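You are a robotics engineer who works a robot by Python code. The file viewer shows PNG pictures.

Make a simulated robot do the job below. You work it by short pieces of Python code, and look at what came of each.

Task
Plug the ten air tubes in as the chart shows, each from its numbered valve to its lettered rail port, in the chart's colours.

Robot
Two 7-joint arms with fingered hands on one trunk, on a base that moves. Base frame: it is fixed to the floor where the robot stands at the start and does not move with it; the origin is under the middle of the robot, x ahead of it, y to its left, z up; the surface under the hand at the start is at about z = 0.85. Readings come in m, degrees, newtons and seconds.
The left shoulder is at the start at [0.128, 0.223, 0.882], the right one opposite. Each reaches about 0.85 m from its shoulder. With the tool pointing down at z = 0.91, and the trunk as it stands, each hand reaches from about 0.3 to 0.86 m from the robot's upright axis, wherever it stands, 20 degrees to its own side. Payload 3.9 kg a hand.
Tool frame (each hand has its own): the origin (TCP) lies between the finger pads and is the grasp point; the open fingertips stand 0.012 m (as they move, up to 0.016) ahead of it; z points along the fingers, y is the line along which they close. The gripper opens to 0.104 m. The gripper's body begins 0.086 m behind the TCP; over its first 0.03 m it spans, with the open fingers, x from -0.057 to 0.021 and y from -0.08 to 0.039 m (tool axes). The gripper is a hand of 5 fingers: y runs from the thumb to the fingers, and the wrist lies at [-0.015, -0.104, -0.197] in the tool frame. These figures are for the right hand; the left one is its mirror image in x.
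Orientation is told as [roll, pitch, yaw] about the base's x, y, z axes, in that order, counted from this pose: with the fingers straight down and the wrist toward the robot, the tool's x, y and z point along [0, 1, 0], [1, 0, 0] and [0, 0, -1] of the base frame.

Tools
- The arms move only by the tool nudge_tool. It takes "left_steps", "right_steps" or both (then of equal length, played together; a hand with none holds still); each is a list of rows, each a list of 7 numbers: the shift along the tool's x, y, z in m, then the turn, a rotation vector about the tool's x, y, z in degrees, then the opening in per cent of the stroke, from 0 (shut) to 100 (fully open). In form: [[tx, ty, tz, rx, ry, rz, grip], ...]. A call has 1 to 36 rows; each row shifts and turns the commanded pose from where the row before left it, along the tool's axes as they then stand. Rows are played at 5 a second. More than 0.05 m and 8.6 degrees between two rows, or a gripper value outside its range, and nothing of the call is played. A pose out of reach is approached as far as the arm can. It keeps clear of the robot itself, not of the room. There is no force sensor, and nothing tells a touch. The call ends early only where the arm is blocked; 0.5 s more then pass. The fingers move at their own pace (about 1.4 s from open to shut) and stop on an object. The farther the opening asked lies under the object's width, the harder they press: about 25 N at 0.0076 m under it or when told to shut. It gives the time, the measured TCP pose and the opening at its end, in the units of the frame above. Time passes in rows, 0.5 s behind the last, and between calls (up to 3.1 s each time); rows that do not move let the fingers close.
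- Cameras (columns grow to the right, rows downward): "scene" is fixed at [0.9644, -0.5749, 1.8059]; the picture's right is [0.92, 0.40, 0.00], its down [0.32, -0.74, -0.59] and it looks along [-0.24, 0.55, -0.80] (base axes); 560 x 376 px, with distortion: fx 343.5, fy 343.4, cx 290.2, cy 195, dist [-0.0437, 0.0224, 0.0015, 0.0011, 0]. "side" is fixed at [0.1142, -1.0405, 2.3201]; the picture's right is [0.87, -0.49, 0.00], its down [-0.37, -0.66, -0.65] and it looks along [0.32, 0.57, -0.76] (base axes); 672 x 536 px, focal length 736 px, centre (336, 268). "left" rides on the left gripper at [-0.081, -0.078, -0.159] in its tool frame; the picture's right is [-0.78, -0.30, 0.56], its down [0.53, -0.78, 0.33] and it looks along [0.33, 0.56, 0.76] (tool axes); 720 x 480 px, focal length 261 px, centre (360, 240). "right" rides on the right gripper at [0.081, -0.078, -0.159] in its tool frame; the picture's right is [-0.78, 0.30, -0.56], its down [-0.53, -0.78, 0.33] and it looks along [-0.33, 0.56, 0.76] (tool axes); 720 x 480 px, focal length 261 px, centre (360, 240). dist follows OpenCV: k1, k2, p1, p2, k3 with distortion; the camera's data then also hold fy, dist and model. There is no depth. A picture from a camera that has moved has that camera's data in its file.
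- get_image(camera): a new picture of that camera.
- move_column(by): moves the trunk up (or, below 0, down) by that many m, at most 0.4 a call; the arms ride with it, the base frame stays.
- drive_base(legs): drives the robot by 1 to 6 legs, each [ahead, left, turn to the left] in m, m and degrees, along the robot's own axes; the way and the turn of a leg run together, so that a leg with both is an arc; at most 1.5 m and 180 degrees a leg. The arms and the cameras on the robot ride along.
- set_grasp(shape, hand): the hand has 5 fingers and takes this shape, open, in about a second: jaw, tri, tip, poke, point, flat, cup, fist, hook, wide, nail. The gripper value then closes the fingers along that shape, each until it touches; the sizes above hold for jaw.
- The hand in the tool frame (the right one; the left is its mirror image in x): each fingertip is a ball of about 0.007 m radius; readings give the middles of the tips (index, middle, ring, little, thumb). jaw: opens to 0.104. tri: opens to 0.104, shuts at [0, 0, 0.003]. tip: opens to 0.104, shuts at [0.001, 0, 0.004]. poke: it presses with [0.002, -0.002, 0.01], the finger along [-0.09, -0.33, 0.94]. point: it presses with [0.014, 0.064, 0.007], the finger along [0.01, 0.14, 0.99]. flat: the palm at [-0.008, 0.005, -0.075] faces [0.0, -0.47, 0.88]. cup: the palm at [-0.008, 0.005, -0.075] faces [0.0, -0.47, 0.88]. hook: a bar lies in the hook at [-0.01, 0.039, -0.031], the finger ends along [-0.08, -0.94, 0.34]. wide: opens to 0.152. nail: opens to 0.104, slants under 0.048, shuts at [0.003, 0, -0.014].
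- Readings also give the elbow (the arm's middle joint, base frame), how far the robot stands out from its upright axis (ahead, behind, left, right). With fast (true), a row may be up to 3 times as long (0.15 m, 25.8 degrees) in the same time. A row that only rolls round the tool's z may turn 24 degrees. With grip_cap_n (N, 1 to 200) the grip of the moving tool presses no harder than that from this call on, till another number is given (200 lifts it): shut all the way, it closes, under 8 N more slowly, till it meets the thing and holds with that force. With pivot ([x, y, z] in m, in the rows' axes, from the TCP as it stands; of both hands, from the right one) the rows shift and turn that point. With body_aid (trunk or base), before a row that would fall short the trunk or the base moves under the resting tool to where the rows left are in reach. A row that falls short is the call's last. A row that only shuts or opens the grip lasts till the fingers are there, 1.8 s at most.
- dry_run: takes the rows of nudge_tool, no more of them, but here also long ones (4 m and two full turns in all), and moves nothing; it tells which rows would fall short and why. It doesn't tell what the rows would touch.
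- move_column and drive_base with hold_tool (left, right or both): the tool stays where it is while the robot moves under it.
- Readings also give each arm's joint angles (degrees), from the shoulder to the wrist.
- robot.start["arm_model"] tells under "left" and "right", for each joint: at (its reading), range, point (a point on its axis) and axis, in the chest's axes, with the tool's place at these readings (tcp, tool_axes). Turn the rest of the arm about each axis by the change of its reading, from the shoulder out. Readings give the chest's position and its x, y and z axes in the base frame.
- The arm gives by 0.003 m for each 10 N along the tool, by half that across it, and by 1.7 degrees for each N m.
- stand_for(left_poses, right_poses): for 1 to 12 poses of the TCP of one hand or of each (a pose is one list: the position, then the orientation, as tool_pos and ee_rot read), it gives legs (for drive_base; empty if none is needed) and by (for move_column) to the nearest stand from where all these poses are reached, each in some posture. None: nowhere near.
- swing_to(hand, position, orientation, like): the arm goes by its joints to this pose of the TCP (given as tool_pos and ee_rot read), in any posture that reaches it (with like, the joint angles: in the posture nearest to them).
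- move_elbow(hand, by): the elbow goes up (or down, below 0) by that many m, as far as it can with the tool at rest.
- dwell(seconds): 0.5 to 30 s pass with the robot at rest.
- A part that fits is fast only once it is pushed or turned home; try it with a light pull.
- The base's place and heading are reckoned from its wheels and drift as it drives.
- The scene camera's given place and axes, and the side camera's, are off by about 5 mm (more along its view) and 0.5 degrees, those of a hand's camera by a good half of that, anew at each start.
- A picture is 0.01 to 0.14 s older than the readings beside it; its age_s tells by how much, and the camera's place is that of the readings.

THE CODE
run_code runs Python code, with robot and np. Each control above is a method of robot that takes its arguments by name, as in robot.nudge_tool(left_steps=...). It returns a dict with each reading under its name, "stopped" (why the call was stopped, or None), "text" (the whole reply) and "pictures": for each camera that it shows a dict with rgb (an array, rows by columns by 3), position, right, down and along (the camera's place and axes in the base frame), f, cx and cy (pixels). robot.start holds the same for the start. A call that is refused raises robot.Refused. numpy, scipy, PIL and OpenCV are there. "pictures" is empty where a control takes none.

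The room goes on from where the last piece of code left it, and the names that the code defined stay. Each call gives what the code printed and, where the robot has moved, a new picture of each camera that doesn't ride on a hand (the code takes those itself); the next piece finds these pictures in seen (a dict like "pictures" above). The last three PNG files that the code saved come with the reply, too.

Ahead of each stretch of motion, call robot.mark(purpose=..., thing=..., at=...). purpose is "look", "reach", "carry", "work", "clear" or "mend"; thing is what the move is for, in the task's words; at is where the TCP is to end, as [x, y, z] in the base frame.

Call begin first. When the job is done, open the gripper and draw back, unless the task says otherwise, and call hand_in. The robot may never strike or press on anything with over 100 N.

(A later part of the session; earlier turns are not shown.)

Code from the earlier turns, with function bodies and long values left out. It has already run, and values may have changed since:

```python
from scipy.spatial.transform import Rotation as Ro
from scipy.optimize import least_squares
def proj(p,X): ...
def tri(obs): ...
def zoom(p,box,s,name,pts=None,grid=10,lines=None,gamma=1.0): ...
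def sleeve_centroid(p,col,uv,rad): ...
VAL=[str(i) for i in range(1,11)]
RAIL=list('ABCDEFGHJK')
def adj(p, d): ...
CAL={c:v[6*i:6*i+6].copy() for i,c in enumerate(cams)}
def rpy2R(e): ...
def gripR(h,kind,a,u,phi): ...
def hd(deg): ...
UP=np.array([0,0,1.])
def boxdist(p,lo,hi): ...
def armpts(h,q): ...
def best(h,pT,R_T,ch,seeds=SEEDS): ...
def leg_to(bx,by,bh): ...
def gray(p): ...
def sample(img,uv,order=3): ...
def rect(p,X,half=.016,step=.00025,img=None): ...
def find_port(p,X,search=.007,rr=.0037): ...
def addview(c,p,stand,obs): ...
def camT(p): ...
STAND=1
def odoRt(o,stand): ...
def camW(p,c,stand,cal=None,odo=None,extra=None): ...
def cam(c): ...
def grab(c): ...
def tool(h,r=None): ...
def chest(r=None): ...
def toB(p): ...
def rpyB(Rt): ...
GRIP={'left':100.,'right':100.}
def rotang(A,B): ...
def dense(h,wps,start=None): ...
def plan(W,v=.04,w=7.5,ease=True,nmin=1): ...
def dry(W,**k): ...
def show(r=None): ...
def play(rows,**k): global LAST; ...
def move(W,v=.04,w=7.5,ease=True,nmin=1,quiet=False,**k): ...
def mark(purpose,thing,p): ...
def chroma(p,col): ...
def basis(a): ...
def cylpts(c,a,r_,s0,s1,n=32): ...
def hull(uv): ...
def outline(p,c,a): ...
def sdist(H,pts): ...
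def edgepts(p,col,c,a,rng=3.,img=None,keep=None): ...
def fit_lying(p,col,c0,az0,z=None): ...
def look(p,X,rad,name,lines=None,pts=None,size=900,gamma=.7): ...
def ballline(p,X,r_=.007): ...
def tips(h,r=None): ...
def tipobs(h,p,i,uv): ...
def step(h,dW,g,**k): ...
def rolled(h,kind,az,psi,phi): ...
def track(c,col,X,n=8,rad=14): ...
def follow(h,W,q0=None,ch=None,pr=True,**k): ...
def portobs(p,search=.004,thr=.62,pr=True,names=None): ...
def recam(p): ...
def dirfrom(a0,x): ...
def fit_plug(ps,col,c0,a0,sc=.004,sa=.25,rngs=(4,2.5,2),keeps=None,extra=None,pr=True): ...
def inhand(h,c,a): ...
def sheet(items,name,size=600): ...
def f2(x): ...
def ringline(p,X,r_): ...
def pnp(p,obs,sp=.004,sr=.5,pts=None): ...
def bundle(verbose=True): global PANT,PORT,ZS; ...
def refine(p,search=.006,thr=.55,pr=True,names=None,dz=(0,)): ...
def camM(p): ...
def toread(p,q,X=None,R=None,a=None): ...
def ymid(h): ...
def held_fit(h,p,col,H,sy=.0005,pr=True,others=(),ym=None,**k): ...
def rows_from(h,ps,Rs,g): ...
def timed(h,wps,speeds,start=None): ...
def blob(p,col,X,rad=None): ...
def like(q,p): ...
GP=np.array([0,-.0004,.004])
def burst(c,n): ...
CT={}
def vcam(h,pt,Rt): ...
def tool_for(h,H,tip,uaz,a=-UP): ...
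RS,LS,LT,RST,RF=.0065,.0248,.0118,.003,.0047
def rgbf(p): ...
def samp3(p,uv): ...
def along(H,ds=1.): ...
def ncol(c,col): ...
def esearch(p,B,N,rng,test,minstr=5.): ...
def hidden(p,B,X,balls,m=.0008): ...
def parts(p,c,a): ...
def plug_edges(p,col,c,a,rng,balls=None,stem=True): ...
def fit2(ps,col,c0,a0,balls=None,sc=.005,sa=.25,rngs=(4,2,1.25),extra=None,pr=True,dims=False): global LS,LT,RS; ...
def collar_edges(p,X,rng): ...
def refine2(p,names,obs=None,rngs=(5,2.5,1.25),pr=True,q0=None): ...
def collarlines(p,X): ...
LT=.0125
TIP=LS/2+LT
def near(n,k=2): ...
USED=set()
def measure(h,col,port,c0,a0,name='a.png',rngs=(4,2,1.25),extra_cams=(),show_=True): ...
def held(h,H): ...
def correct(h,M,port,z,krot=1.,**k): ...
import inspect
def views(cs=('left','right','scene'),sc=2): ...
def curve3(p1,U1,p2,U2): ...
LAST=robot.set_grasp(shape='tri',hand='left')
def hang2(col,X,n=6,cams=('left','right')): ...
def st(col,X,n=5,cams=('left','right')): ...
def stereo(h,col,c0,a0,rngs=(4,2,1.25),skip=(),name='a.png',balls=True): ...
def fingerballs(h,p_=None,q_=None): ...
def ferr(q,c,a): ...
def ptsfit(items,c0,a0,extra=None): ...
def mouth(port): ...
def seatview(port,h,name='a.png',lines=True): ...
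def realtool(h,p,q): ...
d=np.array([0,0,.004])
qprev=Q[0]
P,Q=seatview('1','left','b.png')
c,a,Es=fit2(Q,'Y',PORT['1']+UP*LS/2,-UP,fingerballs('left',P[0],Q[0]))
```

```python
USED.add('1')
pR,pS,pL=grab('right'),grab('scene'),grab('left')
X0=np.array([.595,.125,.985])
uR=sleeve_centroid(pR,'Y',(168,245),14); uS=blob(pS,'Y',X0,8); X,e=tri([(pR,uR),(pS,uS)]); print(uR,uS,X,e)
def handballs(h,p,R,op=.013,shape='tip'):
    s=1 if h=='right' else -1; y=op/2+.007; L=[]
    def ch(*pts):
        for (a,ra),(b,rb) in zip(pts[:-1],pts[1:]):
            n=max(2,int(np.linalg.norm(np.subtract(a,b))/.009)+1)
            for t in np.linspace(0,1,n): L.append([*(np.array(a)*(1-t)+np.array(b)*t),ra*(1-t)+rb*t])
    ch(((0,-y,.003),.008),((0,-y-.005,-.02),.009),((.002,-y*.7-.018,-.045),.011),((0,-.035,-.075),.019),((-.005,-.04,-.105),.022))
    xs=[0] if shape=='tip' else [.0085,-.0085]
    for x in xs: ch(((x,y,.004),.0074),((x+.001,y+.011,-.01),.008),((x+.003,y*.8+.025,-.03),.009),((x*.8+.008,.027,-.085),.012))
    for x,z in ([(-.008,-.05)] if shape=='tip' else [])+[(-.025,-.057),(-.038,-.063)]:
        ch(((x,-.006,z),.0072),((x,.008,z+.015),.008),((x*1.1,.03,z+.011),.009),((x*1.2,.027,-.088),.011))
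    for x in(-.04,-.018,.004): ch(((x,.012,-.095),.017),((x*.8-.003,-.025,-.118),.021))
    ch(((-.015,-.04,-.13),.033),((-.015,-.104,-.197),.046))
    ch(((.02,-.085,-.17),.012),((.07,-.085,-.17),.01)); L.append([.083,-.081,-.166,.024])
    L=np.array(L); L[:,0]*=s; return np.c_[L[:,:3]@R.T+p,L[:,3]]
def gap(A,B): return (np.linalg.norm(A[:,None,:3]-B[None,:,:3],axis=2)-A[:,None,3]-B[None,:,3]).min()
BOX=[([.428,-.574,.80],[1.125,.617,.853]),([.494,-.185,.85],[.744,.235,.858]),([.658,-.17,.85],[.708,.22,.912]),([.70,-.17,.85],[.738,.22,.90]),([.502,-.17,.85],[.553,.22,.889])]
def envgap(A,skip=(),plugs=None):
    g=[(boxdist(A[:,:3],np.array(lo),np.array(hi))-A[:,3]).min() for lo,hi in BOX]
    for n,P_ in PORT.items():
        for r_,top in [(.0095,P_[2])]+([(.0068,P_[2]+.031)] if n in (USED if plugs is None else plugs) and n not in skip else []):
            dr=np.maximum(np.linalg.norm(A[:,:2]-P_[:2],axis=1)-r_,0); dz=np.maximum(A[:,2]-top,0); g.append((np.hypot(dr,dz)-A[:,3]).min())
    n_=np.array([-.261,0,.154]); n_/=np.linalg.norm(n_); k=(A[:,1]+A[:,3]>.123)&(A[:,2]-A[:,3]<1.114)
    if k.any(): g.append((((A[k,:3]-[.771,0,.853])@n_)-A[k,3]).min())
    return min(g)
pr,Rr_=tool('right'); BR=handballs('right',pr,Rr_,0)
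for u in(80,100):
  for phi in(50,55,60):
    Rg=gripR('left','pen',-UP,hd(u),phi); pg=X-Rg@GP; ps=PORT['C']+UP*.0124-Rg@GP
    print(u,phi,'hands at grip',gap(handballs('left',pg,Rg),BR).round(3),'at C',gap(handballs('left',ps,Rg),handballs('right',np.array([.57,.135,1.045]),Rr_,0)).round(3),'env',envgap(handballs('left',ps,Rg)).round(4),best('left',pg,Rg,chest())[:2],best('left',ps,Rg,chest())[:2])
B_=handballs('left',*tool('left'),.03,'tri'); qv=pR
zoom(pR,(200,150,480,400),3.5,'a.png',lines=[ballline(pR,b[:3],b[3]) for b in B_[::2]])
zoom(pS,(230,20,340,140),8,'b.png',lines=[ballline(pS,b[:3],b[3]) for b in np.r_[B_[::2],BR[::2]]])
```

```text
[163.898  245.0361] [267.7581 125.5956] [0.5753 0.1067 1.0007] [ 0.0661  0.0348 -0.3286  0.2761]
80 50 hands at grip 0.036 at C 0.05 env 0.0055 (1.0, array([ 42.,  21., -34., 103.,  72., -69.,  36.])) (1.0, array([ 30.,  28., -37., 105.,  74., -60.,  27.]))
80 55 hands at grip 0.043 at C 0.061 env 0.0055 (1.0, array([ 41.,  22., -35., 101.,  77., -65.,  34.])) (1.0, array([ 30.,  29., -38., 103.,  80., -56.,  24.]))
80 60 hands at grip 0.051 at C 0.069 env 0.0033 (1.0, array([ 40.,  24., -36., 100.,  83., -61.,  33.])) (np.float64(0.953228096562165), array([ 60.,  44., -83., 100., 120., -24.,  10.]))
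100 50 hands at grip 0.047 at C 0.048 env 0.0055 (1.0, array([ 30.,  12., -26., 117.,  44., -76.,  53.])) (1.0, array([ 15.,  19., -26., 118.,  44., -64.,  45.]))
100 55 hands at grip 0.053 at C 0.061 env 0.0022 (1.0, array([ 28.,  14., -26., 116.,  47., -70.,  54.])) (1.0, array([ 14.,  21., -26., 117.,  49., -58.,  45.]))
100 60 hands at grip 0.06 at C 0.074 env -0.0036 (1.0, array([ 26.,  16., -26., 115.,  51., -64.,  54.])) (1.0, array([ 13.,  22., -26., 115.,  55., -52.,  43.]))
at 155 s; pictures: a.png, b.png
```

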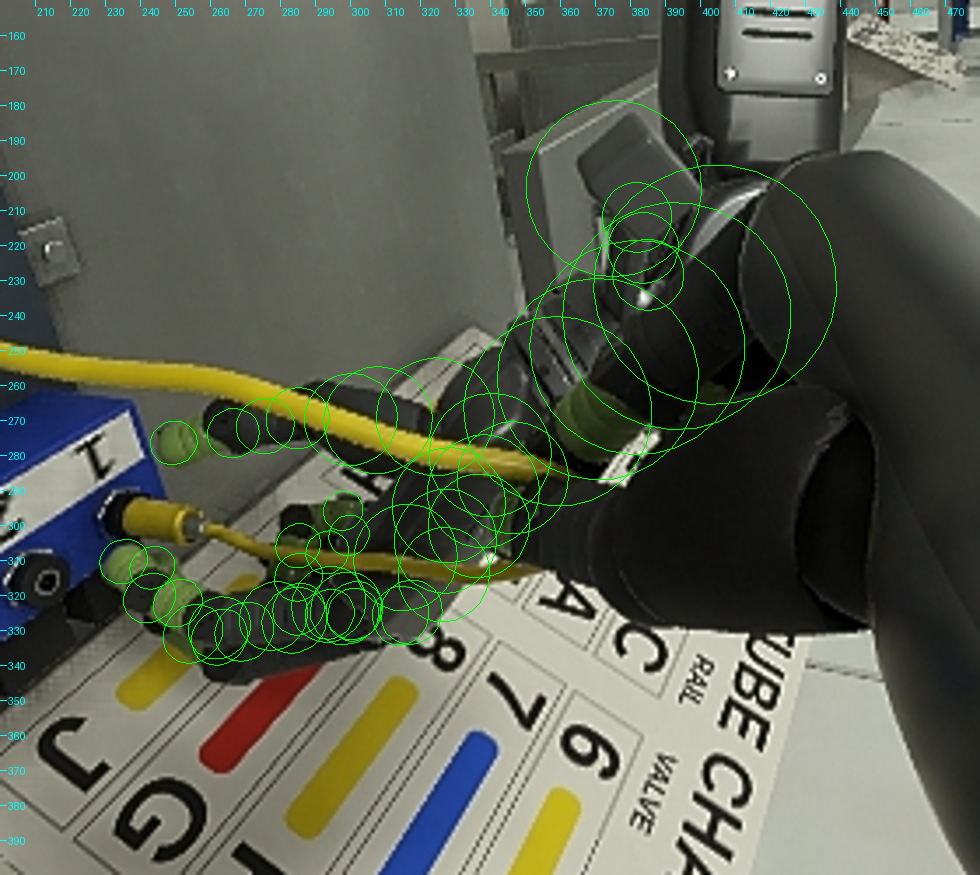

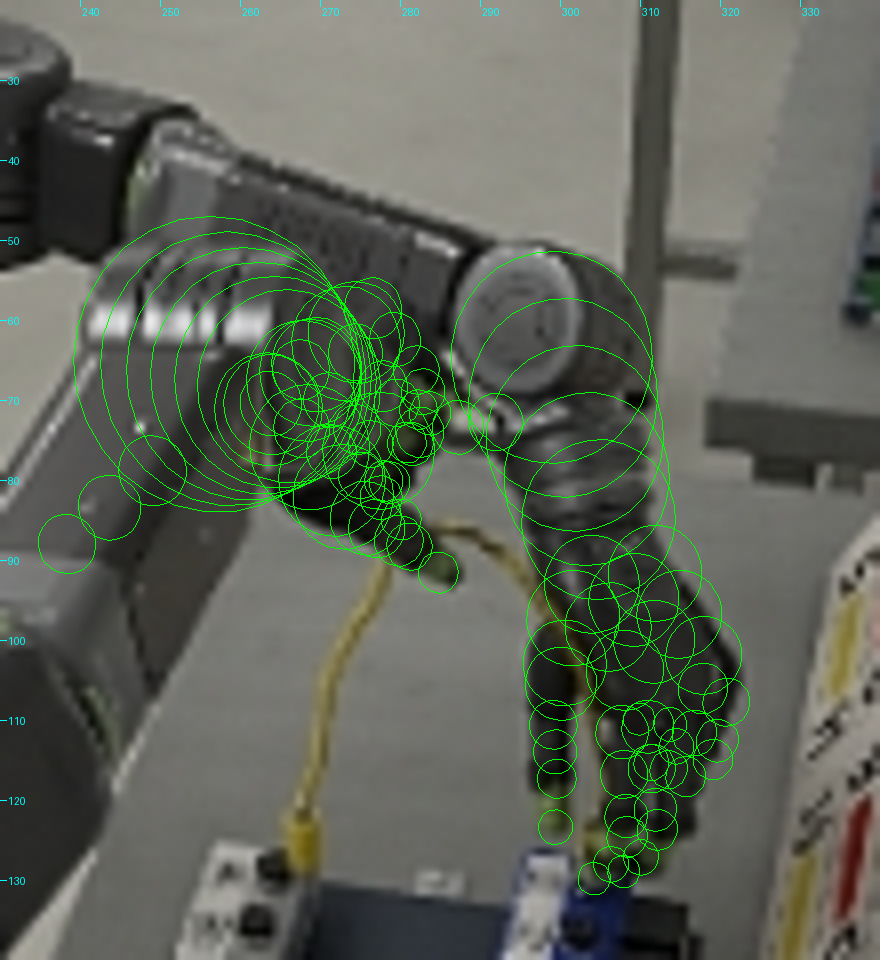

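```python
def check(W,pr=True,shape='tip',op=.03,skip=(),**k):
    rows,traj=plan(W,**k); n=len(next(iter(rows.values()))); out=[]
    for i in range(n):
        B={h:handballs(h,*((traj[h][0][i],traj[h][1][i]) if h in traj else tool(h)),op,shape) for h in('left','right')}
        out.append([gap(B['left'],B['right'])]+[envgap(B[h],skip) for h in W])
    out=np.array(out)
    if pr: print(n,'rows; hands',out[:,0].min().round(3),'env',dict(zip(W,out[:,1:].min(0).round(3).tolist())),'at rows',out.argmin(0))
    return out
Rg=gripR('left','pen',-UP,hd(80),55); pl,Rl=tool('left')
pre=X+hd(80)*.075-Rg@GP
WL=[(pl+[.022,.028,.012],Rl,28),([.675,.262,.985],gripR('left','pen',-UP,hd(55),30),28),(pre+[.01,.035,0],Rg,40),(pre,Rg,60)]
check({'left':WL},skip=('1',),v=.035,w=7); follow('left',WL,v=.035,w=7)
mark('reach','yellow tube, plug for rail port C',X)
move({'left':WL},v=.035,w=7)
LAST=robot.set_grasp(shape='tip',hand='left'); GRIP['left']=100; show()
M=stereo('left','Y',X,-UP,rngs=(8,4,2,1.25))
```

```text
12 rows; hands 0.043 env {'left': 0.018} at rows [0 0]
[0.701 0.213 0.947] [ 80.  18. -80.  52. 113. -60. -39.] 0.0 [0.36 0.39 1.14]
[0.707 0.232 0.958] [ 81.  16. -78.  44. 116. -65. -41.] 0.0 [0.36 0.39 1.14]
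[0.698 0.248 0.969] [ 82.  17. -78.  42. 118. -69. -38.] 0.0 [0.36 0.39 1.15]
[0.685 0.259 0.98 ] [ 82.  19. -78.  42. 120. -72. -33.] 0.0 [0.36 0.4  1.15]
[0.672 0.262 0.986] [ 82.  22. -77.  46. 122. -72. -27.] 0.0 [0.35 0.41 1.15]
[0.658 0.259 0.991] [ 80.  27. -76.  54. 123. -68. -20.] 0.0 [0.32 0.44 1.14]
[0.643 0.254 0.996] [ 78.  32. -76.  63. 124. -63. -13.] 0.0 [0.3  0.46 1.13]
[0.627 0.245 0.999] [ 76.  37. -75.  71. 125. -58.  -6.] 0.0 [0.28 0.47 1.13]
[0.613 0.234 1.002] [ 73.  41. -75.  79. 126. -51.   1.] 0.0 [0.26 0.48 1.12]
[0.6   0.22  1.003] [ 71.  44. -76.  86. 126. -44.   7.] 0.0 [0.24 0.49 1.11]
[0.593 0.199 1.003] [ 72.  45. -77.  91. 123. -40.  11.] 0.0 [0.24 0.49 1.12]
[0.589 0.184 1.003] [ 72.  44. -79.  93. 122. -38.  14.] 0.0 [0.24 0.49 1.12]
left 12 rows; off [0.  0.4 0.6] 0.23
left: p [0.5894 0.1835 1.0033] open 0.1028 q [71.9, 44.7, -78.7, 93.9, 120.8, -37.7, 14.6] elbow [0.237 0.494 1.118]
right: p [0.6247 0.1532 1.1236] open 0.0 q [113.7, 36.1, -100.8, 104.7, 100.9, -39.2, -40.2] elbow [ 0.541 -0.286  1.298]
t 158.9 stopped None chest z 1.1966
fit [0.5771 0.1121 0.9963] [-0.032 -0.03  -0.999] [[60, 21, 5], [81, 8, 21]] [[0.16, 0.17, -0.54], [0.19, -0.2, -0.12]]
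left in hand: c [-35.2   0.5  62.7] a [ 0.798 -0.031  0.602] phi 53.0
at 159 s; pictures: scene, side, a.png
```

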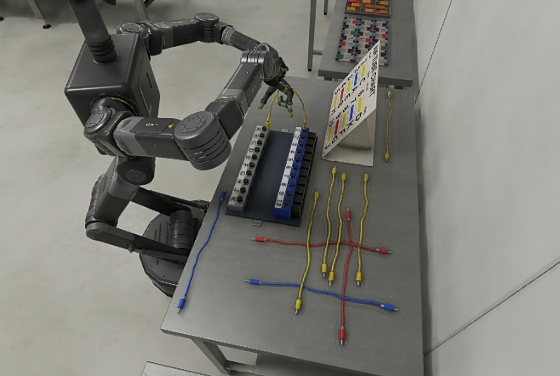

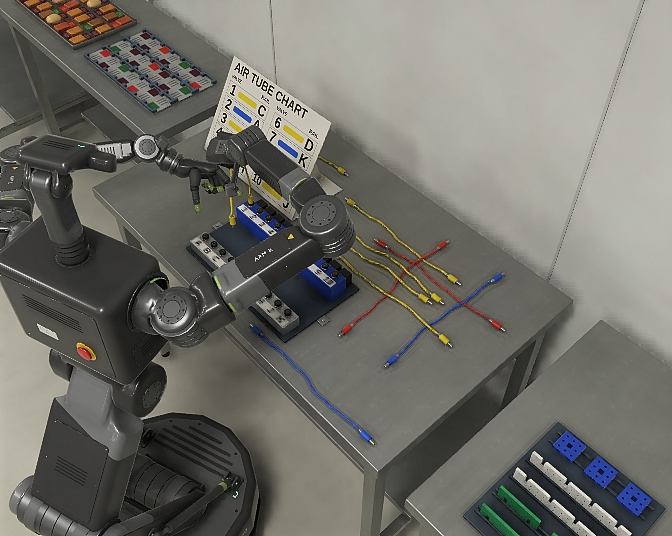

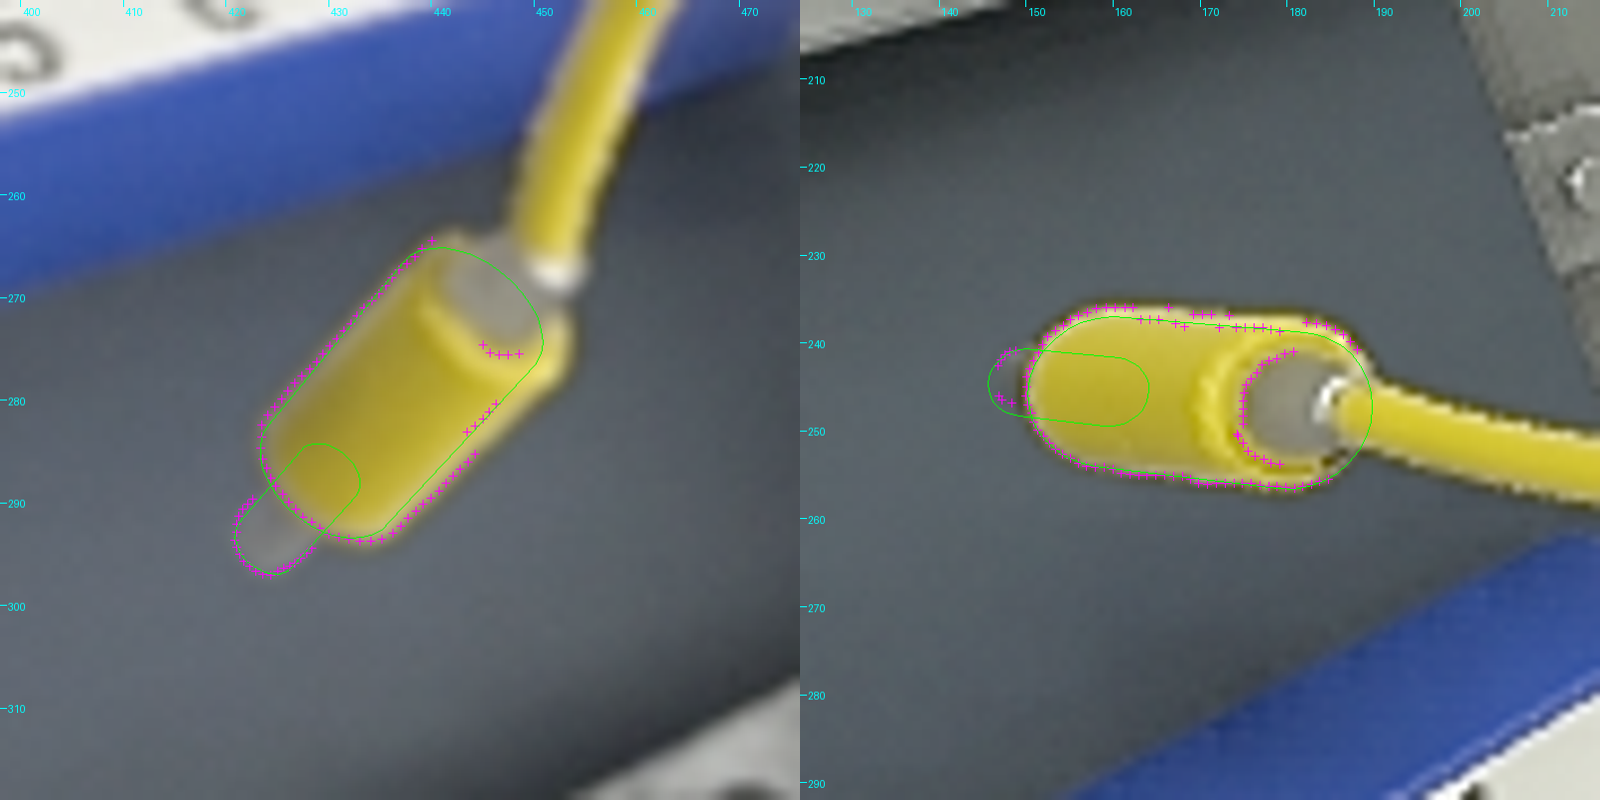

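```python
for h in('left','right'):
    r=robot.get_image(camera=h); print([k for k in r if 'tool' in k or 'rot' in k], r.get(h+'_tool_pos'),LAST[h+'_tool_pos'])
    raw=camT(r['pictures'][h]); p=camW(raw,h,STAND); pt_,Rt_=tool(h)
    print(h,'cam in tool (LAST)',(Rt_.T@(p['position']-pt_)*1e3).round(1), 'raw',(rpy2R(LAST[h+'_ee_rot']).T@(np.array(r['pictures'][h]['position'])-LAST[h+'_tool_pos'])*1e3).round(1))
    print((rpy2R(LAST[h+'_ee_rot']).T@np.stack([r['pictures'][h][k] for k in('right','down','along')],1)).round(4))
print({k:v for k,v in r['pictures'][h].items() if k!='rgb'})
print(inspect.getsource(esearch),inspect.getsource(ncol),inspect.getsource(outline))
p0=robot.start['pictures']
for h in('left','right'):
    if h in p0:
        R0=rpy2R(robot.start[h+'_ee_rot']); print(h,(R0.T@(np.array(p0[h]['position'])-robot.start[h+'_tool_pos'])*1e3).round(1))
```

```text
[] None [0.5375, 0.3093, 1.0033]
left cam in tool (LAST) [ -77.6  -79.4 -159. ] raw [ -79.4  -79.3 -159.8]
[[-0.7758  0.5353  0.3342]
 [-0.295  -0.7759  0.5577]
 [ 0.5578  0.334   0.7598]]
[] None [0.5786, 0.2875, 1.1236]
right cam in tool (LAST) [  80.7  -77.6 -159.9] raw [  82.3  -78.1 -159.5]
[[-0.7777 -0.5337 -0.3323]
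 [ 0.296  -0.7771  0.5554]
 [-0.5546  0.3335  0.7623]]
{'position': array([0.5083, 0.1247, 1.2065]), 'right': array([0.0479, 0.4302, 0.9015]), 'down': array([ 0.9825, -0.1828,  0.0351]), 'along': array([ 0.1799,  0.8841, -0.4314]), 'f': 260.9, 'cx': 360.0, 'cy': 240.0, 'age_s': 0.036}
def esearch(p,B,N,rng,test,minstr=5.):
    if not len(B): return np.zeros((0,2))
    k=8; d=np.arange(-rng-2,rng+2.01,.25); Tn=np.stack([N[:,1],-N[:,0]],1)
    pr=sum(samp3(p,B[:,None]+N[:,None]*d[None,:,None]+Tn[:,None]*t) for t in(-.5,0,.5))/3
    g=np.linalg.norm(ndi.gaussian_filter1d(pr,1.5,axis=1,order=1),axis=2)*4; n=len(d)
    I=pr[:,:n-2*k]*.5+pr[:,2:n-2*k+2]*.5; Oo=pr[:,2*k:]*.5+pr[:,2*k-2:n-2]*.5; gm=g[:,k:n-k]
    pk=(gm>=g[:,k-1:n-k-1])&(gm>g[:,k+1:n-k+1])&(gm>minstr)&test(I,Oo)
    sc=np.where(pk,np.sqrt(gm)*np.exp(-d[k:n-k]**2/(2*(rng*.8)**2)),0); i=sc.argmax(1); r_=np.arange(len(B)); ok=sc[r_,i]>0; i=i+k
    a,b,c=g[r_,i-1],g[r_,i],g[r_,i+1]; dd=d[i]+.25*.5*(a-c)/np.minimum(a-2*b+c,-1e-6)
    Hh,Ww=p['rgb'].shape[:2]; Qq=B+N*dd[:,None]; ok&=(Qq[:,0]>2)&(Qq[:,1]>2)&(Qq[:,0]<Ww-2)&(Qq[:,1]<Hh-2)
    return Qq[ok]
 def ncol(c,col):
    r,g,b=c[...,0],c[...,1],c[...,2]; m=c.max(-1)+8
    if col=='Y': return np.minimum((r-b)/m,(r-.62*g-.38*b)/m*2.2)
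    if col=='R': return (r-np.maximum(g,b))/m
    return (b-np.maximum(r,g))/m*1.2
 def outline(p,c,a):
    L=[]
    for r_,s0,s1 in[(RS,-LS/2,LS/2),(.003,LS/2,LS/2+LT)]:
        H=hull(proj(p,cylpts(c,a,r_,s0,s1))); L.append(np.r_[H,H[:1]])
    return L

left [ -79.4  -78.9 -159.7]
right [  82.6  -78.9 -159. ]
at 162 s; pictures: none, as the robot has not moved
```

```python
def plug_edges(p,col,c,a,rng,balls=None,stem=True):
    Hs=parts(p,c,a); fer=hull(proj(p,np.r_[cylpts(c,a,RF,-LS/2,-LS/2,16),cylpts(c,a,.0036,-LS/2-.007,-LS/2-.014,16)])); out=[]
    v=c-p['position']; rear=(v@a)/np.linalg.norm(v)
    B,N=along(Hs[0]); k=~hidden(p,B,c,balls)&((sdist(fer,B)>1)|(rear<.1))
    out.append(esearch(p,B[k],N[k],rng,lambda I,Oo:(ncol(I,col)>.22)&((ncol(Oo,col)<.55*ncol(I,col))&(ncol(Oo,col)<.25)|(Oo.max(-1)<.45*I.max(-1)))))
    B,N=along(Hs[1],.7); k=(sdist(Hs[0],B)>1.8)&~hidden(p,B,c+a*.018,balls)&stem
    out.append(esearch(p,B[k],N[k],min(rng,1.5),lambda I,Oo:ncol(I,col)<.2,8.))
    B,N=along(Hs[2]); da=proj(p,c+a*.005)[0]-proj(p,c)[0]; k=(N@da/np.linalg.norm(da)>.05)&(rear>.45)&~hidden(p,B,c-a*.012,balls)
    out.append(esearch(p,B[k],N[k],min(rng,2),lambda I,Oo:(ncol(Oo,col)>.3)&(ncol(I,col)<.7*ncol(Oo,col))))
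    return out
Q=M['Q']; c,a=M['c'],M['a']
for it in range(3):
    Es=[plug_edges(q,'Y',c,a,2.5 if it==0 else 1.5) for q in Q]
    def f(x):
        global RS,LS,LT,RF,RST
        RS,LS,LT,RF,RST=x[5:]; cc,aa=c+x[:3],dirfrom(a,x[3:5])
        return np.concatenate([sdist(H_,e) for q,E in zip(Q,Es) for H_,e in zip(parts(q,cc,aa),E) if len(e)]+[(x[5:]-[.0068,.025,.0125,.0047,.003])/.002])
    r=least_squares(f,np.r_[np.zeros(5),RS,LS,LT,RF,RST],loss='soft_l1',f_scale=.3,x_scale=[.001]*3+[.05]*2+[.001]*5); f(r.x); c,a=c+r.x[:3],dirfrom(a,r.x[3:5]); print(r.x[5:]*1e3,c,a,np.abs(r.fun).mean())
sheet([(q,c,.03*q['f']/((c-q['position'])@q['along']),outline(q,c,a),np.concatenate(E)) for q,E in zip(Q,Es)],'a.png',800)
```

```text
[ 7.1156 25.0302 13.0455  4.3193  3.2043] [0.5765 0.1119 0.9976] [-0.0111  0.0013 -0.9999] 0.19310190726324894
[ 7.1057 25.0201 13.0593  4.1509  3.2146] [0.5765 0.1119 0.9976] [-0.0075  0.0029 -1.    ] 0.17035901928629993
[ 7.1056 25.0795 13.0456  4.1553  3.2174] [0.5765 0.1119 0.9976] [-0.0073  0.0036 -1.    ] 0.16890025947351256
at 162 s; pictures: a.png
```

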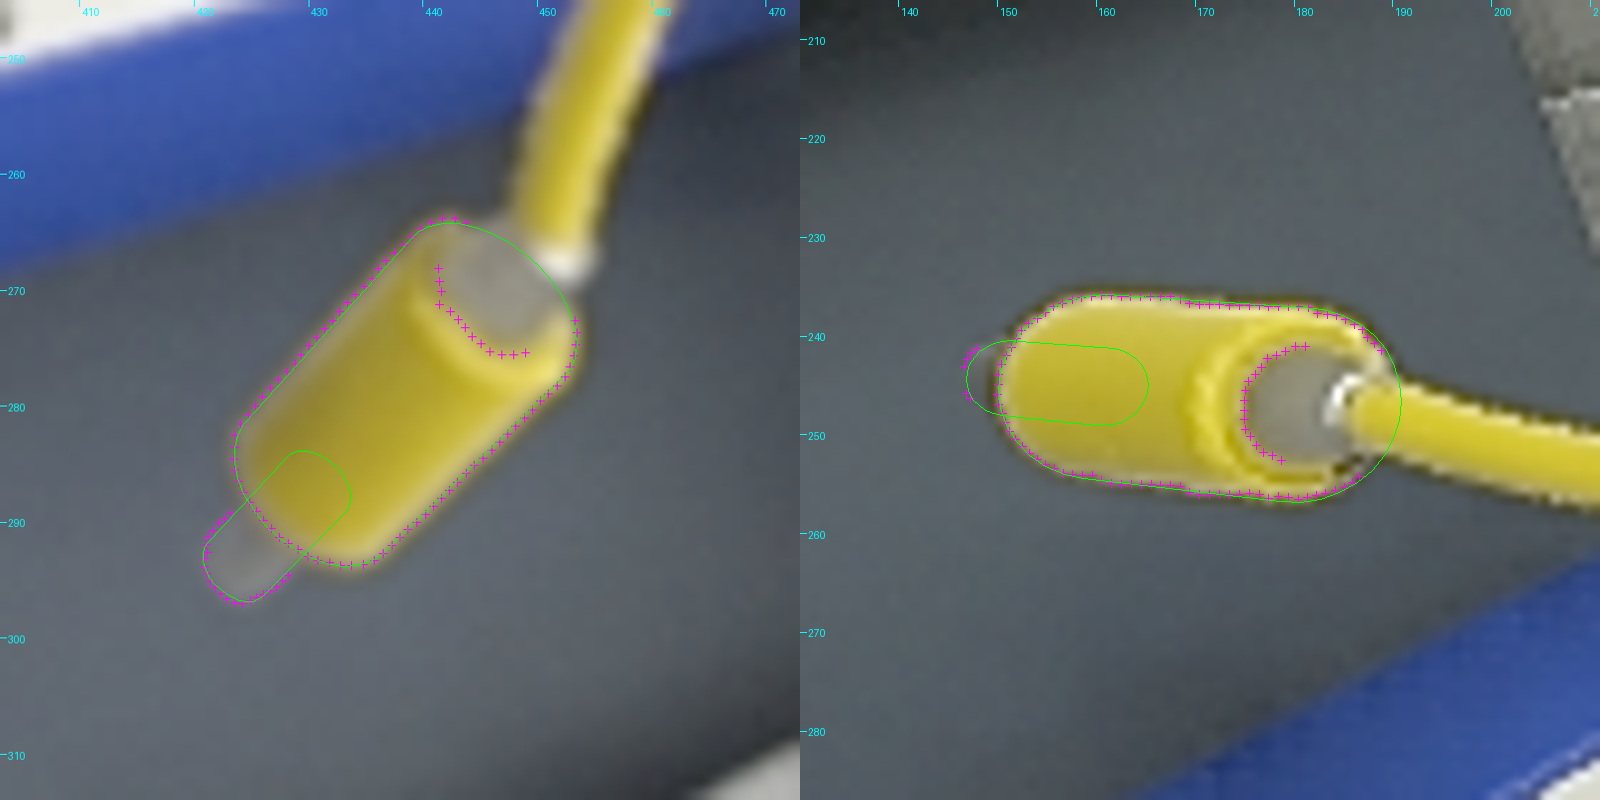

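```python
RS,LS,LT,RF,RST=.007,.025,.013,.0042,.0031; TIP=LS/2+LT
MOUNT={}
for h,s in(('left',-1),('right',1)):
    nom=dict(position=np.array([.081*s,-.078,-.159]),right=np.array([-.7768,.2955*s,-.5562*s]),down=np.array([-.5345*s,-.7765,.3337]),along=np.array([-.3332*s,.5566,.7610]))
    m=adj(nom,CAL[h]); MOUNT[h]=[m['position'],camM(m)]; print(h,MOUNT[h][0],np.degrees(Ro.from_matrix(CT[h][1].T@MOUNT[h][1]).as_rotvec()))
tool_read=tool; EST={'left':None,'right':None}; REAL={}
def tool(h,r=None): return tool_read(h,r) if r is not None or EST[h] is None else (EST[h][0].copy(),EST[h][1].copy())
def real(h,q): R=camM(q)@MOUNT[h][1].T; return q['position']-R@MOUNT[h][0],R
def vcam(h,pt,Rt):
    M_=Rt@MOUNT[h][1]; return dict(position=pt+Rt@MOUNT[h][0],right=M_[:,0],down=M_[:,1],along=M_[:,2],f=260.9,cx=360.,cy=240.)
def play(rows,**k):
    global LAST
    n=len(next(iter(rows.values()))); st_={h:tool(h) for h in rows}
    for i in range(0,n,36):
        LAST=r=robot.nudge_tool(**{h+'_steps':rows[h][i:i+36] for h in rows},**k)
        if r['stopped']: print('STOPPED:',r['stopped']); break
    for h in rows:
        GRIP[h]=rows[h][-1][6]; p,R=st_[h]
        for w in rows[h]: p=p+R@w[:3]; R=R@Ro.from_rotvec(np.radians(w[3:6])).as_matrix()
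        EST[h]=None if r['stopped'] else (p,R)
    return r
def move(W,v=.04,w=7.5,ease=True,nmin=1,quiet=False,**k):
    rows,traj=plan(W,v,w,ease,nmin); r=play(rows,**k)
    for h in W:
        p,R=tool_read(h)
        if not quiet: print(h,len(rows[h]),'rows; read off',((p-traj[h][0][-1])*1000).round(1),round(rotang(R,traj[h][1][-1]),2))
    return r
def see(h,skip=(),fix=True,port=None):
    """a hand camera's picture, its pose set by the free ports"""
    p=grab(h); names=[n for n in VAL+RAIL if n not in USED and n not in skip and n!=port]
    q,ob=refine(p,dz=(0,-.003),pr=False,names=names)
    if port:
        d=PORT[port]-p['position']
        if len(ob)<5 or abs(d[2])/np.linalg.norm(d)<.42:
            nn=[n for n in near(port,3) if n not in USED and n not in skip]
            try: q,E=refine2(p,nn,ob,q0=q if len(ob)>=2 else None,pr=False)
            except Exception as e: print('collars:',e)
    q=dict(q); q['n']=len(ob); REAL[h]=real(h,q); q['shift']=(q['position']-p['position'])*1e3
    if fix: EST[h]=REAL[h]
    return q
def fingerballs(h,pose=None):
    f=np.array(LAST[h+'_fingertips']); s=1 if h=='right' else -1; pt,Rt=pose or REAL[h]; L=[]; t=f[4]
    chains=[[(t,.0082),(t+[0,-.002,-.011],.0086),(t+[0,-.005,-.023],.009),(t+[.002*s,-.012,-.043],.0097)]]
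    for i in(0,1):
        if f[i,2]>-.02: chains.append([(f[i],.0074),(f[i]+[.001*s,.011,-.014],.008),(f[i]+[.002*s,.022,-.032],.0088)])
    for ch_ in chains:
        for (a,ra),(b,rb) in zip(ch_[:-1],ch_[1:]):
            for t in(0,.33,.66): L.append([*(pt+Rt@(np.array(a)*(1-t)+np.array(b)*t)),ra*(1-t)+rb*t])
    return np.array(L)
def inhand(h,c,a,pose=None,pr=True):
    p,R=pose or REAL[h]; ct,at=R.T@(c-p),R.T@a; n=np.cross(at,[0,1,0]); n/=np.linalg.norm(n); n*=np.sign(n[2]) if abs(n[2])>.2 else 1
    if pr: print(h,'in hand: c',(ct*1000).round(1),'a',at.round(3),'phi',np.degrees(np.arctan2(abs(at[0]),at[2])).round(1),'| outward',round(float((ct-GP)@n*1e3),1),'along',round(float((ct-GP)@at*1e3),1))
    return ct,at
def other(h): return 'left' if h=='right' else 'right'
def meas(h,col,c0,a0,port=None,rngs=(4,2,1.25),name='a.png',fix=True,fixo=True,balls=True,extra=None,skip=()):
    Q=[see(h,fix=fix,port=port,skip=skip),see(other(h),fix=fixo,port=port,skip=skip)]
    c,a,Es=fit2(Q,col,c0,a0,fingerballs(h) if balls else None,rngs=rngs,extra=extra); H=inhand(h,c,a); err=None
    s_=f"cams {[(q['n'],q['shift'].round(1).tolist()) for q in Q]} open {LAST[h+'_opening']}"
    if port: err=c+a*TIP-PORT[port]; s_=f"tip - port {(err*1e3).round(1)} tilt {np.degrees(np.arccos(-a[2])):.1f} "+s_
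    print(s_); T_=np.array(LAST[h+'_fingertips'])[[0,4]]@REAL[h][1].T+REAL[h][0]; cc=c+a*(.01 if port else 0)
    if name: sheet([(q,cc,.034*q['f']/((c-q['position'])@q['along']),outline(q,c,a)+[ballline(q,x,r_) for x,r_ in zip(T_,(.0072,.008))]+(collarlines(q,PORT[port]) if port else []),E) for q,E in zip(Q,Es)],name,800)
    return dict(c=c,a=a,H=H,err=err,Q=Q,pose=REAL[h])
qL=see('left'); print(qL['n'],qL['shift'],(EST['left'][0]-tool_read('left')[0])*1e3)
c=np.array([.5765,.1119,.9976]); pl,Rl=tool('left')
p1=c+UP*.002-Rg@GP
ps,Rs,g=timed('left',[(p1,Rg,28)],[.5,1,1,1,.7,.3])
play({'left':rows_from('left',ps,Rs,[85,70,55,40,28,28])}); print(LAST['left_fingertips'])
M=meas('left','Y',c,-UP)
```

```text
left [-0.0792 -0.0781 -0.1582] [0.1677 0.0544 0.086 ]
right [ 0.0794 -0.0774 -0.1594] [ 0.079   0.0123 -0.0392]
10 [ 0.1665 -0.7155  0.2316] [-0.8231  1.013  -0.552 ]
[[-0.001, 0.0156, 0.0022], [0.0084, -0.0039, -0.047], [0.0255, -0.0073, -0.0554], [0.0364, -0.008, -0.0625], [0.0005, -0.0207, 0.0018]]
fit [0.5759 0.1116 0.9982] [-0.022 -0.001 -1.   ] [[59, 0, 16], [89, 9, 19]] [[-0.3, None, 0.02], [-0.07, -0.19, -0.04]]
left in hand: c [ 0.4 -1.5  5.5] a [ 0.817 -0.017  0.577] phi 54.8 | outward 1.0 along 1.2
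cams [(12, [-0.1, -0.3, -0.6]), (9, [-0.8, 0.7, -0.6])] open 0.0293
at 166 s; pictures: scene, side, a.png
```

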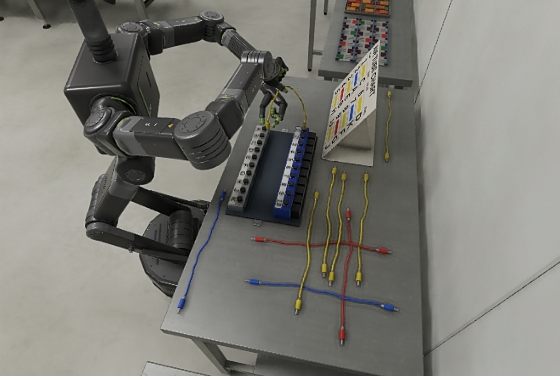

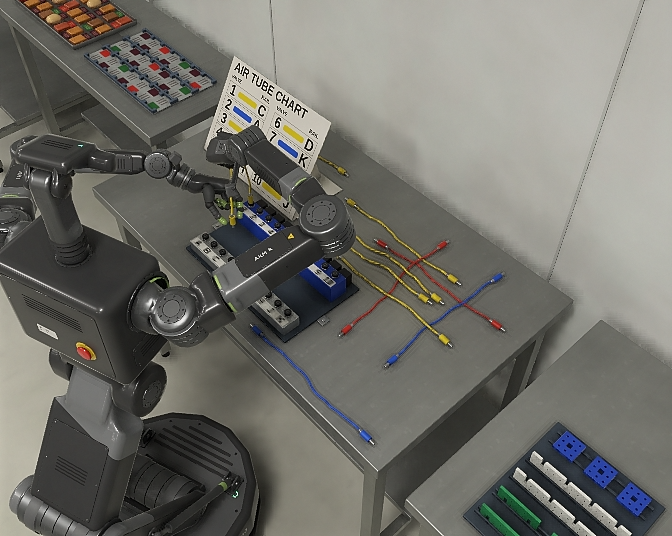

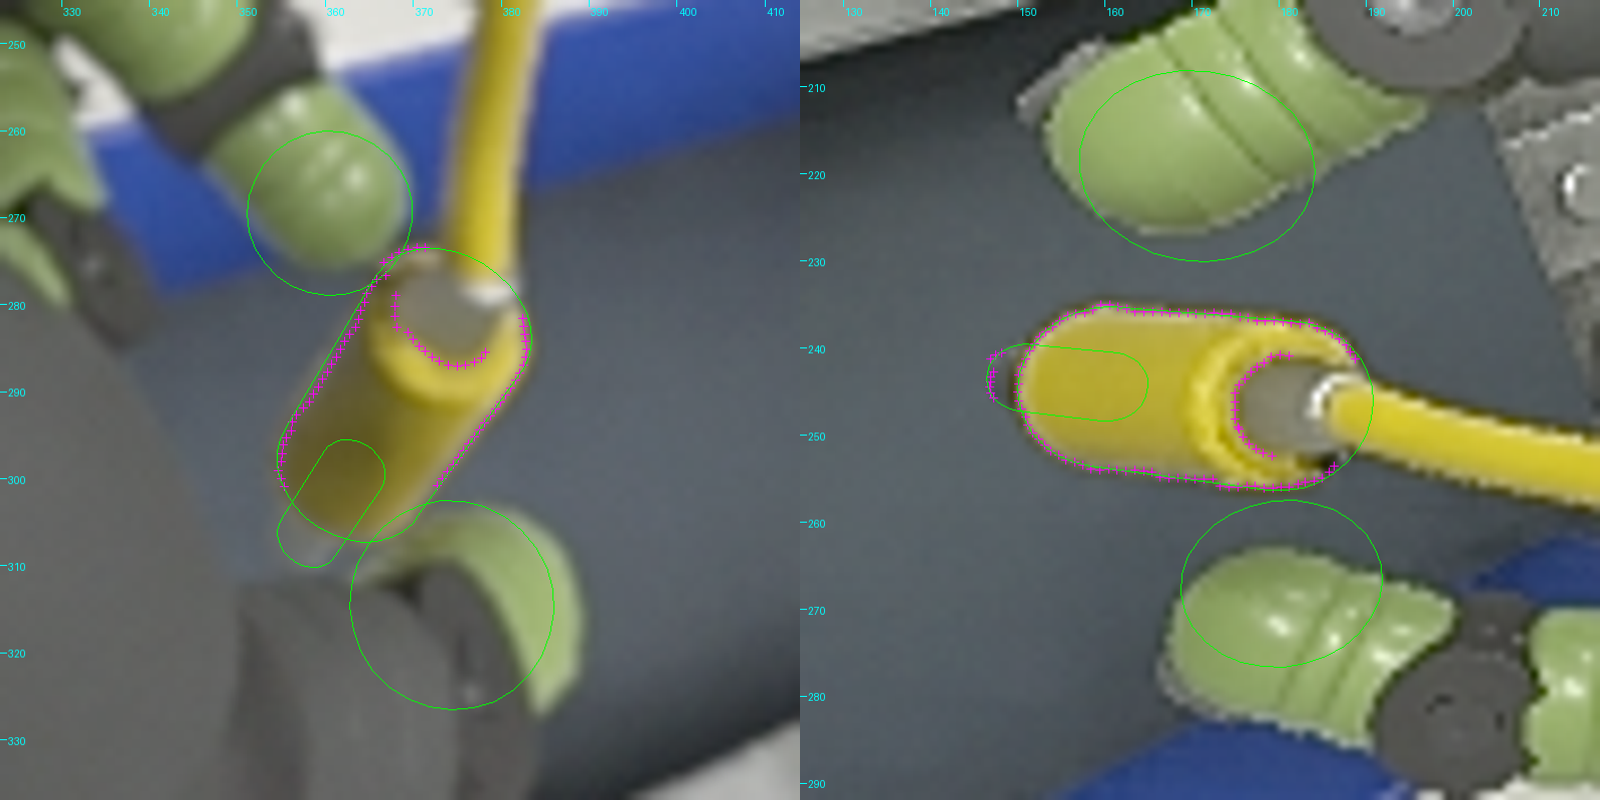

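```python
def green(c): return (c[...,1]-np.maximum(c[...,0]*.98,c[...,2]))/(c.max(-1)+8)
def ballsil(p,X,r_,n=48):
    d=X-p['position']; D=np.linalg.norm(d); d/=D; e,f=basis(d); t=np.linspace(0,2*np.pi,n,endpoint=False); nn=np.outer(np.cos(t),e)+np.outer(np.sin(t),f)
    return proj(p,X+r_*nn/np.sqrt(1-(r_/D)**2)),nn
def fit_ball(Q,X0,r0,axis,free_r=False,rngs=(6,3,1.5)):
    x=np.r_[np.zeros(3),r0]
    for rng in rngs:
        Es=[]
        for q in Q:
            B,nn=ballsil(q,X0+x[:3],x[3]); k=nn@axis>-.25; N=B-B.mean(0); N/=np.linalg.norm(N,axis=1)[:,None]
            Es.append(esearch(q,B[k],N[k],rng,lambda I,Oo:(green(I)>.05)&(green(Oo)<.035)))
        def f(x):
            r=[sdist(hull(ballsil(q,X0+x[:3],x[3])[0]),E) for q,E in zip(Q,Es) if len(E)]
            return np.concatenate(r+[x[:3]/.01,[(x[3]-r0)/(.001 if free_r else .00005)]])
        x=least_squares(f,x,loss='soft_l1',f_scale=.3,x_scale=.001).x
    return X0+x[:3],x[3],Es
def fit_tips(h,Q,ys,pose,free_r=False,name=None,rr=(.0069,.0079)):
    pt_,Rt_=pose; out=[]
    for y,r0,ax in zip(ys,rr,([0,-.55,.83],[0,.3,.95])):
        X_,r_,Es=fit_ball(Q,pt_+Rt_@np.array([0,y,.0033]),r0,Rt_@np.array(ax),free_r); out.append((X_,r_,Es)); print('tip',(Rt_.T@(X_-pt_)*1e3).round(1),round(r_*1e3,2),[len(E) for E in Es])
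    if name: sheet([(q,pt_,.036*q['f']/((pt_-q['position'])@q['along']),[np.r_[ballsil(q,o[0],o[1])[0],ballsil(q,o[0],o[1])[0][:1]] for o in out],np.concatenate([o[2][i] for o in out])) for i,q in enumerate(Q)],name,800)
    return out
o=fit_tips('left',M['Q'],(.02,-.022),M['pose'],True,'a.png')
mid=(o[0][0]+o[1][0])/2; yv=o[0][0]-o[1][0]; n=np.cross(M['a'],yv); n/=np.linalg.norm(n); n*=np.sign(n@M['pose'][1][:,2]); print('outward of the true pinch line',(M['c']-mid)@n*1e3,'along',(M['c']-mid)@M['a']*1e3)
```

```text
tip [-0.5 19.7  3.9] 7.32 [27, 28]
tip [ -0.6 -23.1   3.1] 8.07 [21, 22]
outward of the true pinch line 1.1375880031896242 along 1.9311292119882693
at 166 s; pictures: a.png
```

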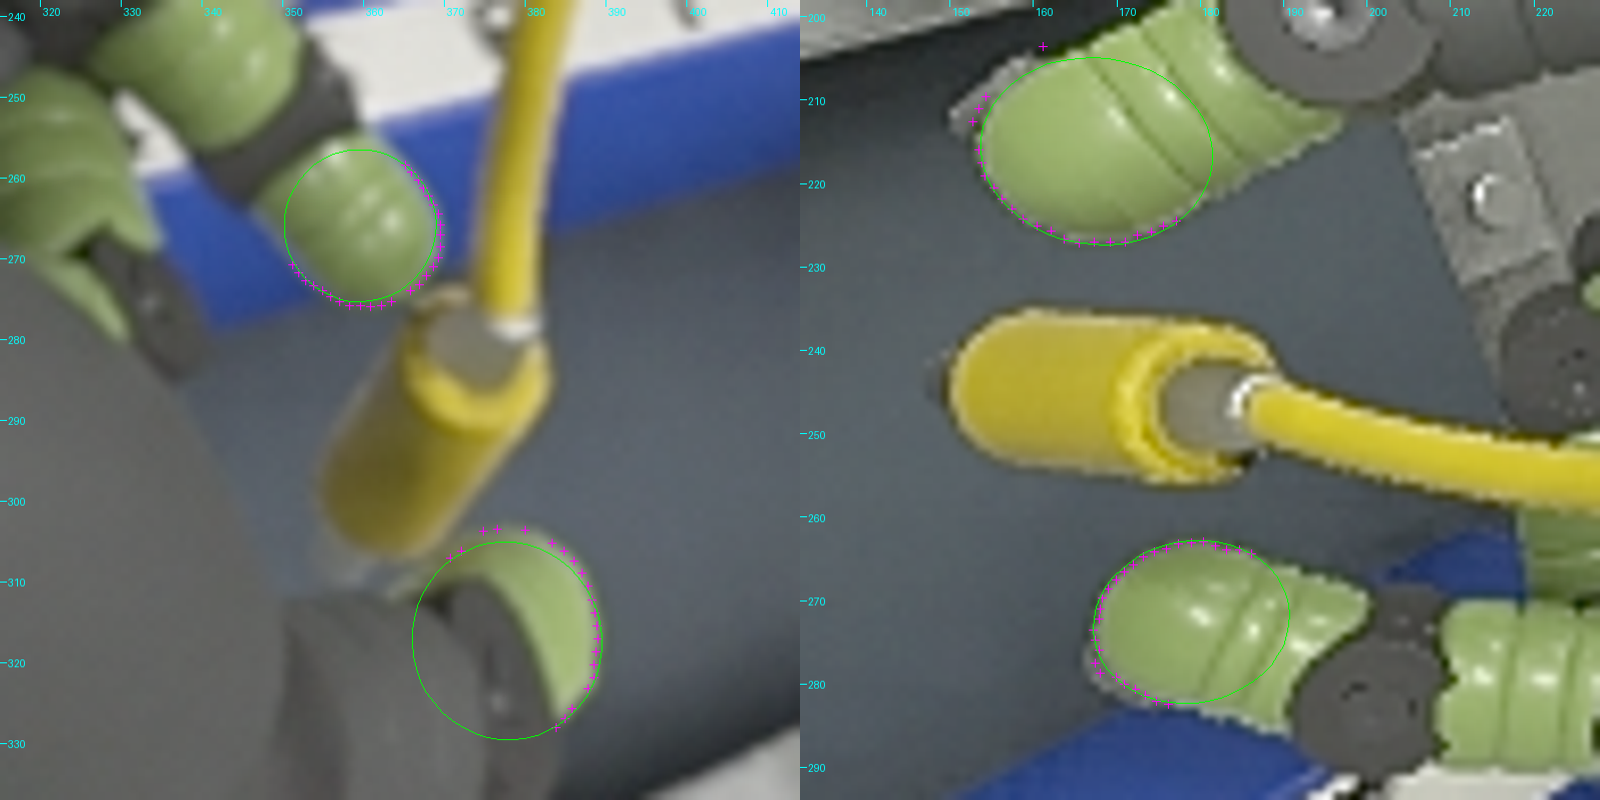

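```python
MOUNT['left'][0]=MOUNT['left'][0]+[.00055,.0011,0]; EST['left']=real('left',M['Q'][0]); GP=np.array([0,-.0004,.0036])
pl,Rl=tool('left'); dv=(M['c']+UP*.002)-(pl+Rl@GP); print(dv*1e3)
play({'left':[step('left',dv,20),[0,0,0,0,0,0,0]]},grip_cap_n=12); print(LAST['left_opening'],LAST['left_fingertips'])
M=meas('left','Y',M['c'],M['a'],name='b.png')
def correct(h,M,port,z,krot=1.,g=0):
    pt,Rt=M['pose']; tip=M['c']+M['a']*TIP; dR=Ro.from_rotvec(np.cross(M['a'],-UP)*krot).as_matrix()
    return (PORT[port]+UP*z+dR@(pt-tip),dR@Rt,g)
w=correct('left',M,'C',.005); pr,Rr_=tool('right')
W={'left':[(w[0]+[.004,0,.022],w[1],0),w],'right':[([.583,.147,1.07],Rr_,0),([.572,.14,1.046],Rr_,0)]}
check(W,op=.013,v=.018,w=4)
mark('carry','yellow tube to rail port C',w[0]); move(W,v=.018,w=4)
M=meas('left','Y',*held('left',M['H']),port='C')
```

```text
[-0.1671 -0.9984  0.1209]
0.0112 [[-0.0013, 0.0106, 0.0039], [0.0087, -0.0041, -0.0488], [0.0252, -0.0064, -0.0578], [0.0356, -0.0075, -0.0646], [-0.0003, -0.0122, 0.0033]]
fit [0.5784 0.1113 0.9981] [ 0.    -0.019 -1.   ] [[25, 0, 16], [38, 12, 18]] [[0.42, None, -0.12], [-0.02, 0.03, 0.04]]
left in hand: c [1.5 1.8 5. ] a [0.809 0.008 0.588] phi 54.0 | outward 0.3 along 2.1
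cams [(13, [-0.1, -0.4, -0.5]), (9, [-0.8, 0.7, -0.6])] open 0.0112
7 rows; hands 0.037 env {'left': 0.025, 'right': 0.135} at rows [4 6 6]
left 7 rows; read off [-0.1 -1.9  0.7] 0.45
right 7 rows; read off [0.9 0.5 1.7] 0.11
fit [0.537  0.1188 0.9334] [ 0.015 -0.026 -1.   ] [[25, 0, 16], [35, 17, 16]] [[-0.22, None, -0.0], [0.04, -0.11, 0.03]]
left in hand: c [1.  2.3 4.9] a [0.797 0.028 0.604] phi 52.9 | outward 0.4 along 1.7
tip - port [ 0.3 -1.9  5.8] tilt 1.7 cams [(10, [1.5, 0.2, -1.6]), (6, [-0.6, 0.5, -2.3])] open 0.0108
at 169 s; pictures: scene, side, b.png, a.png
```

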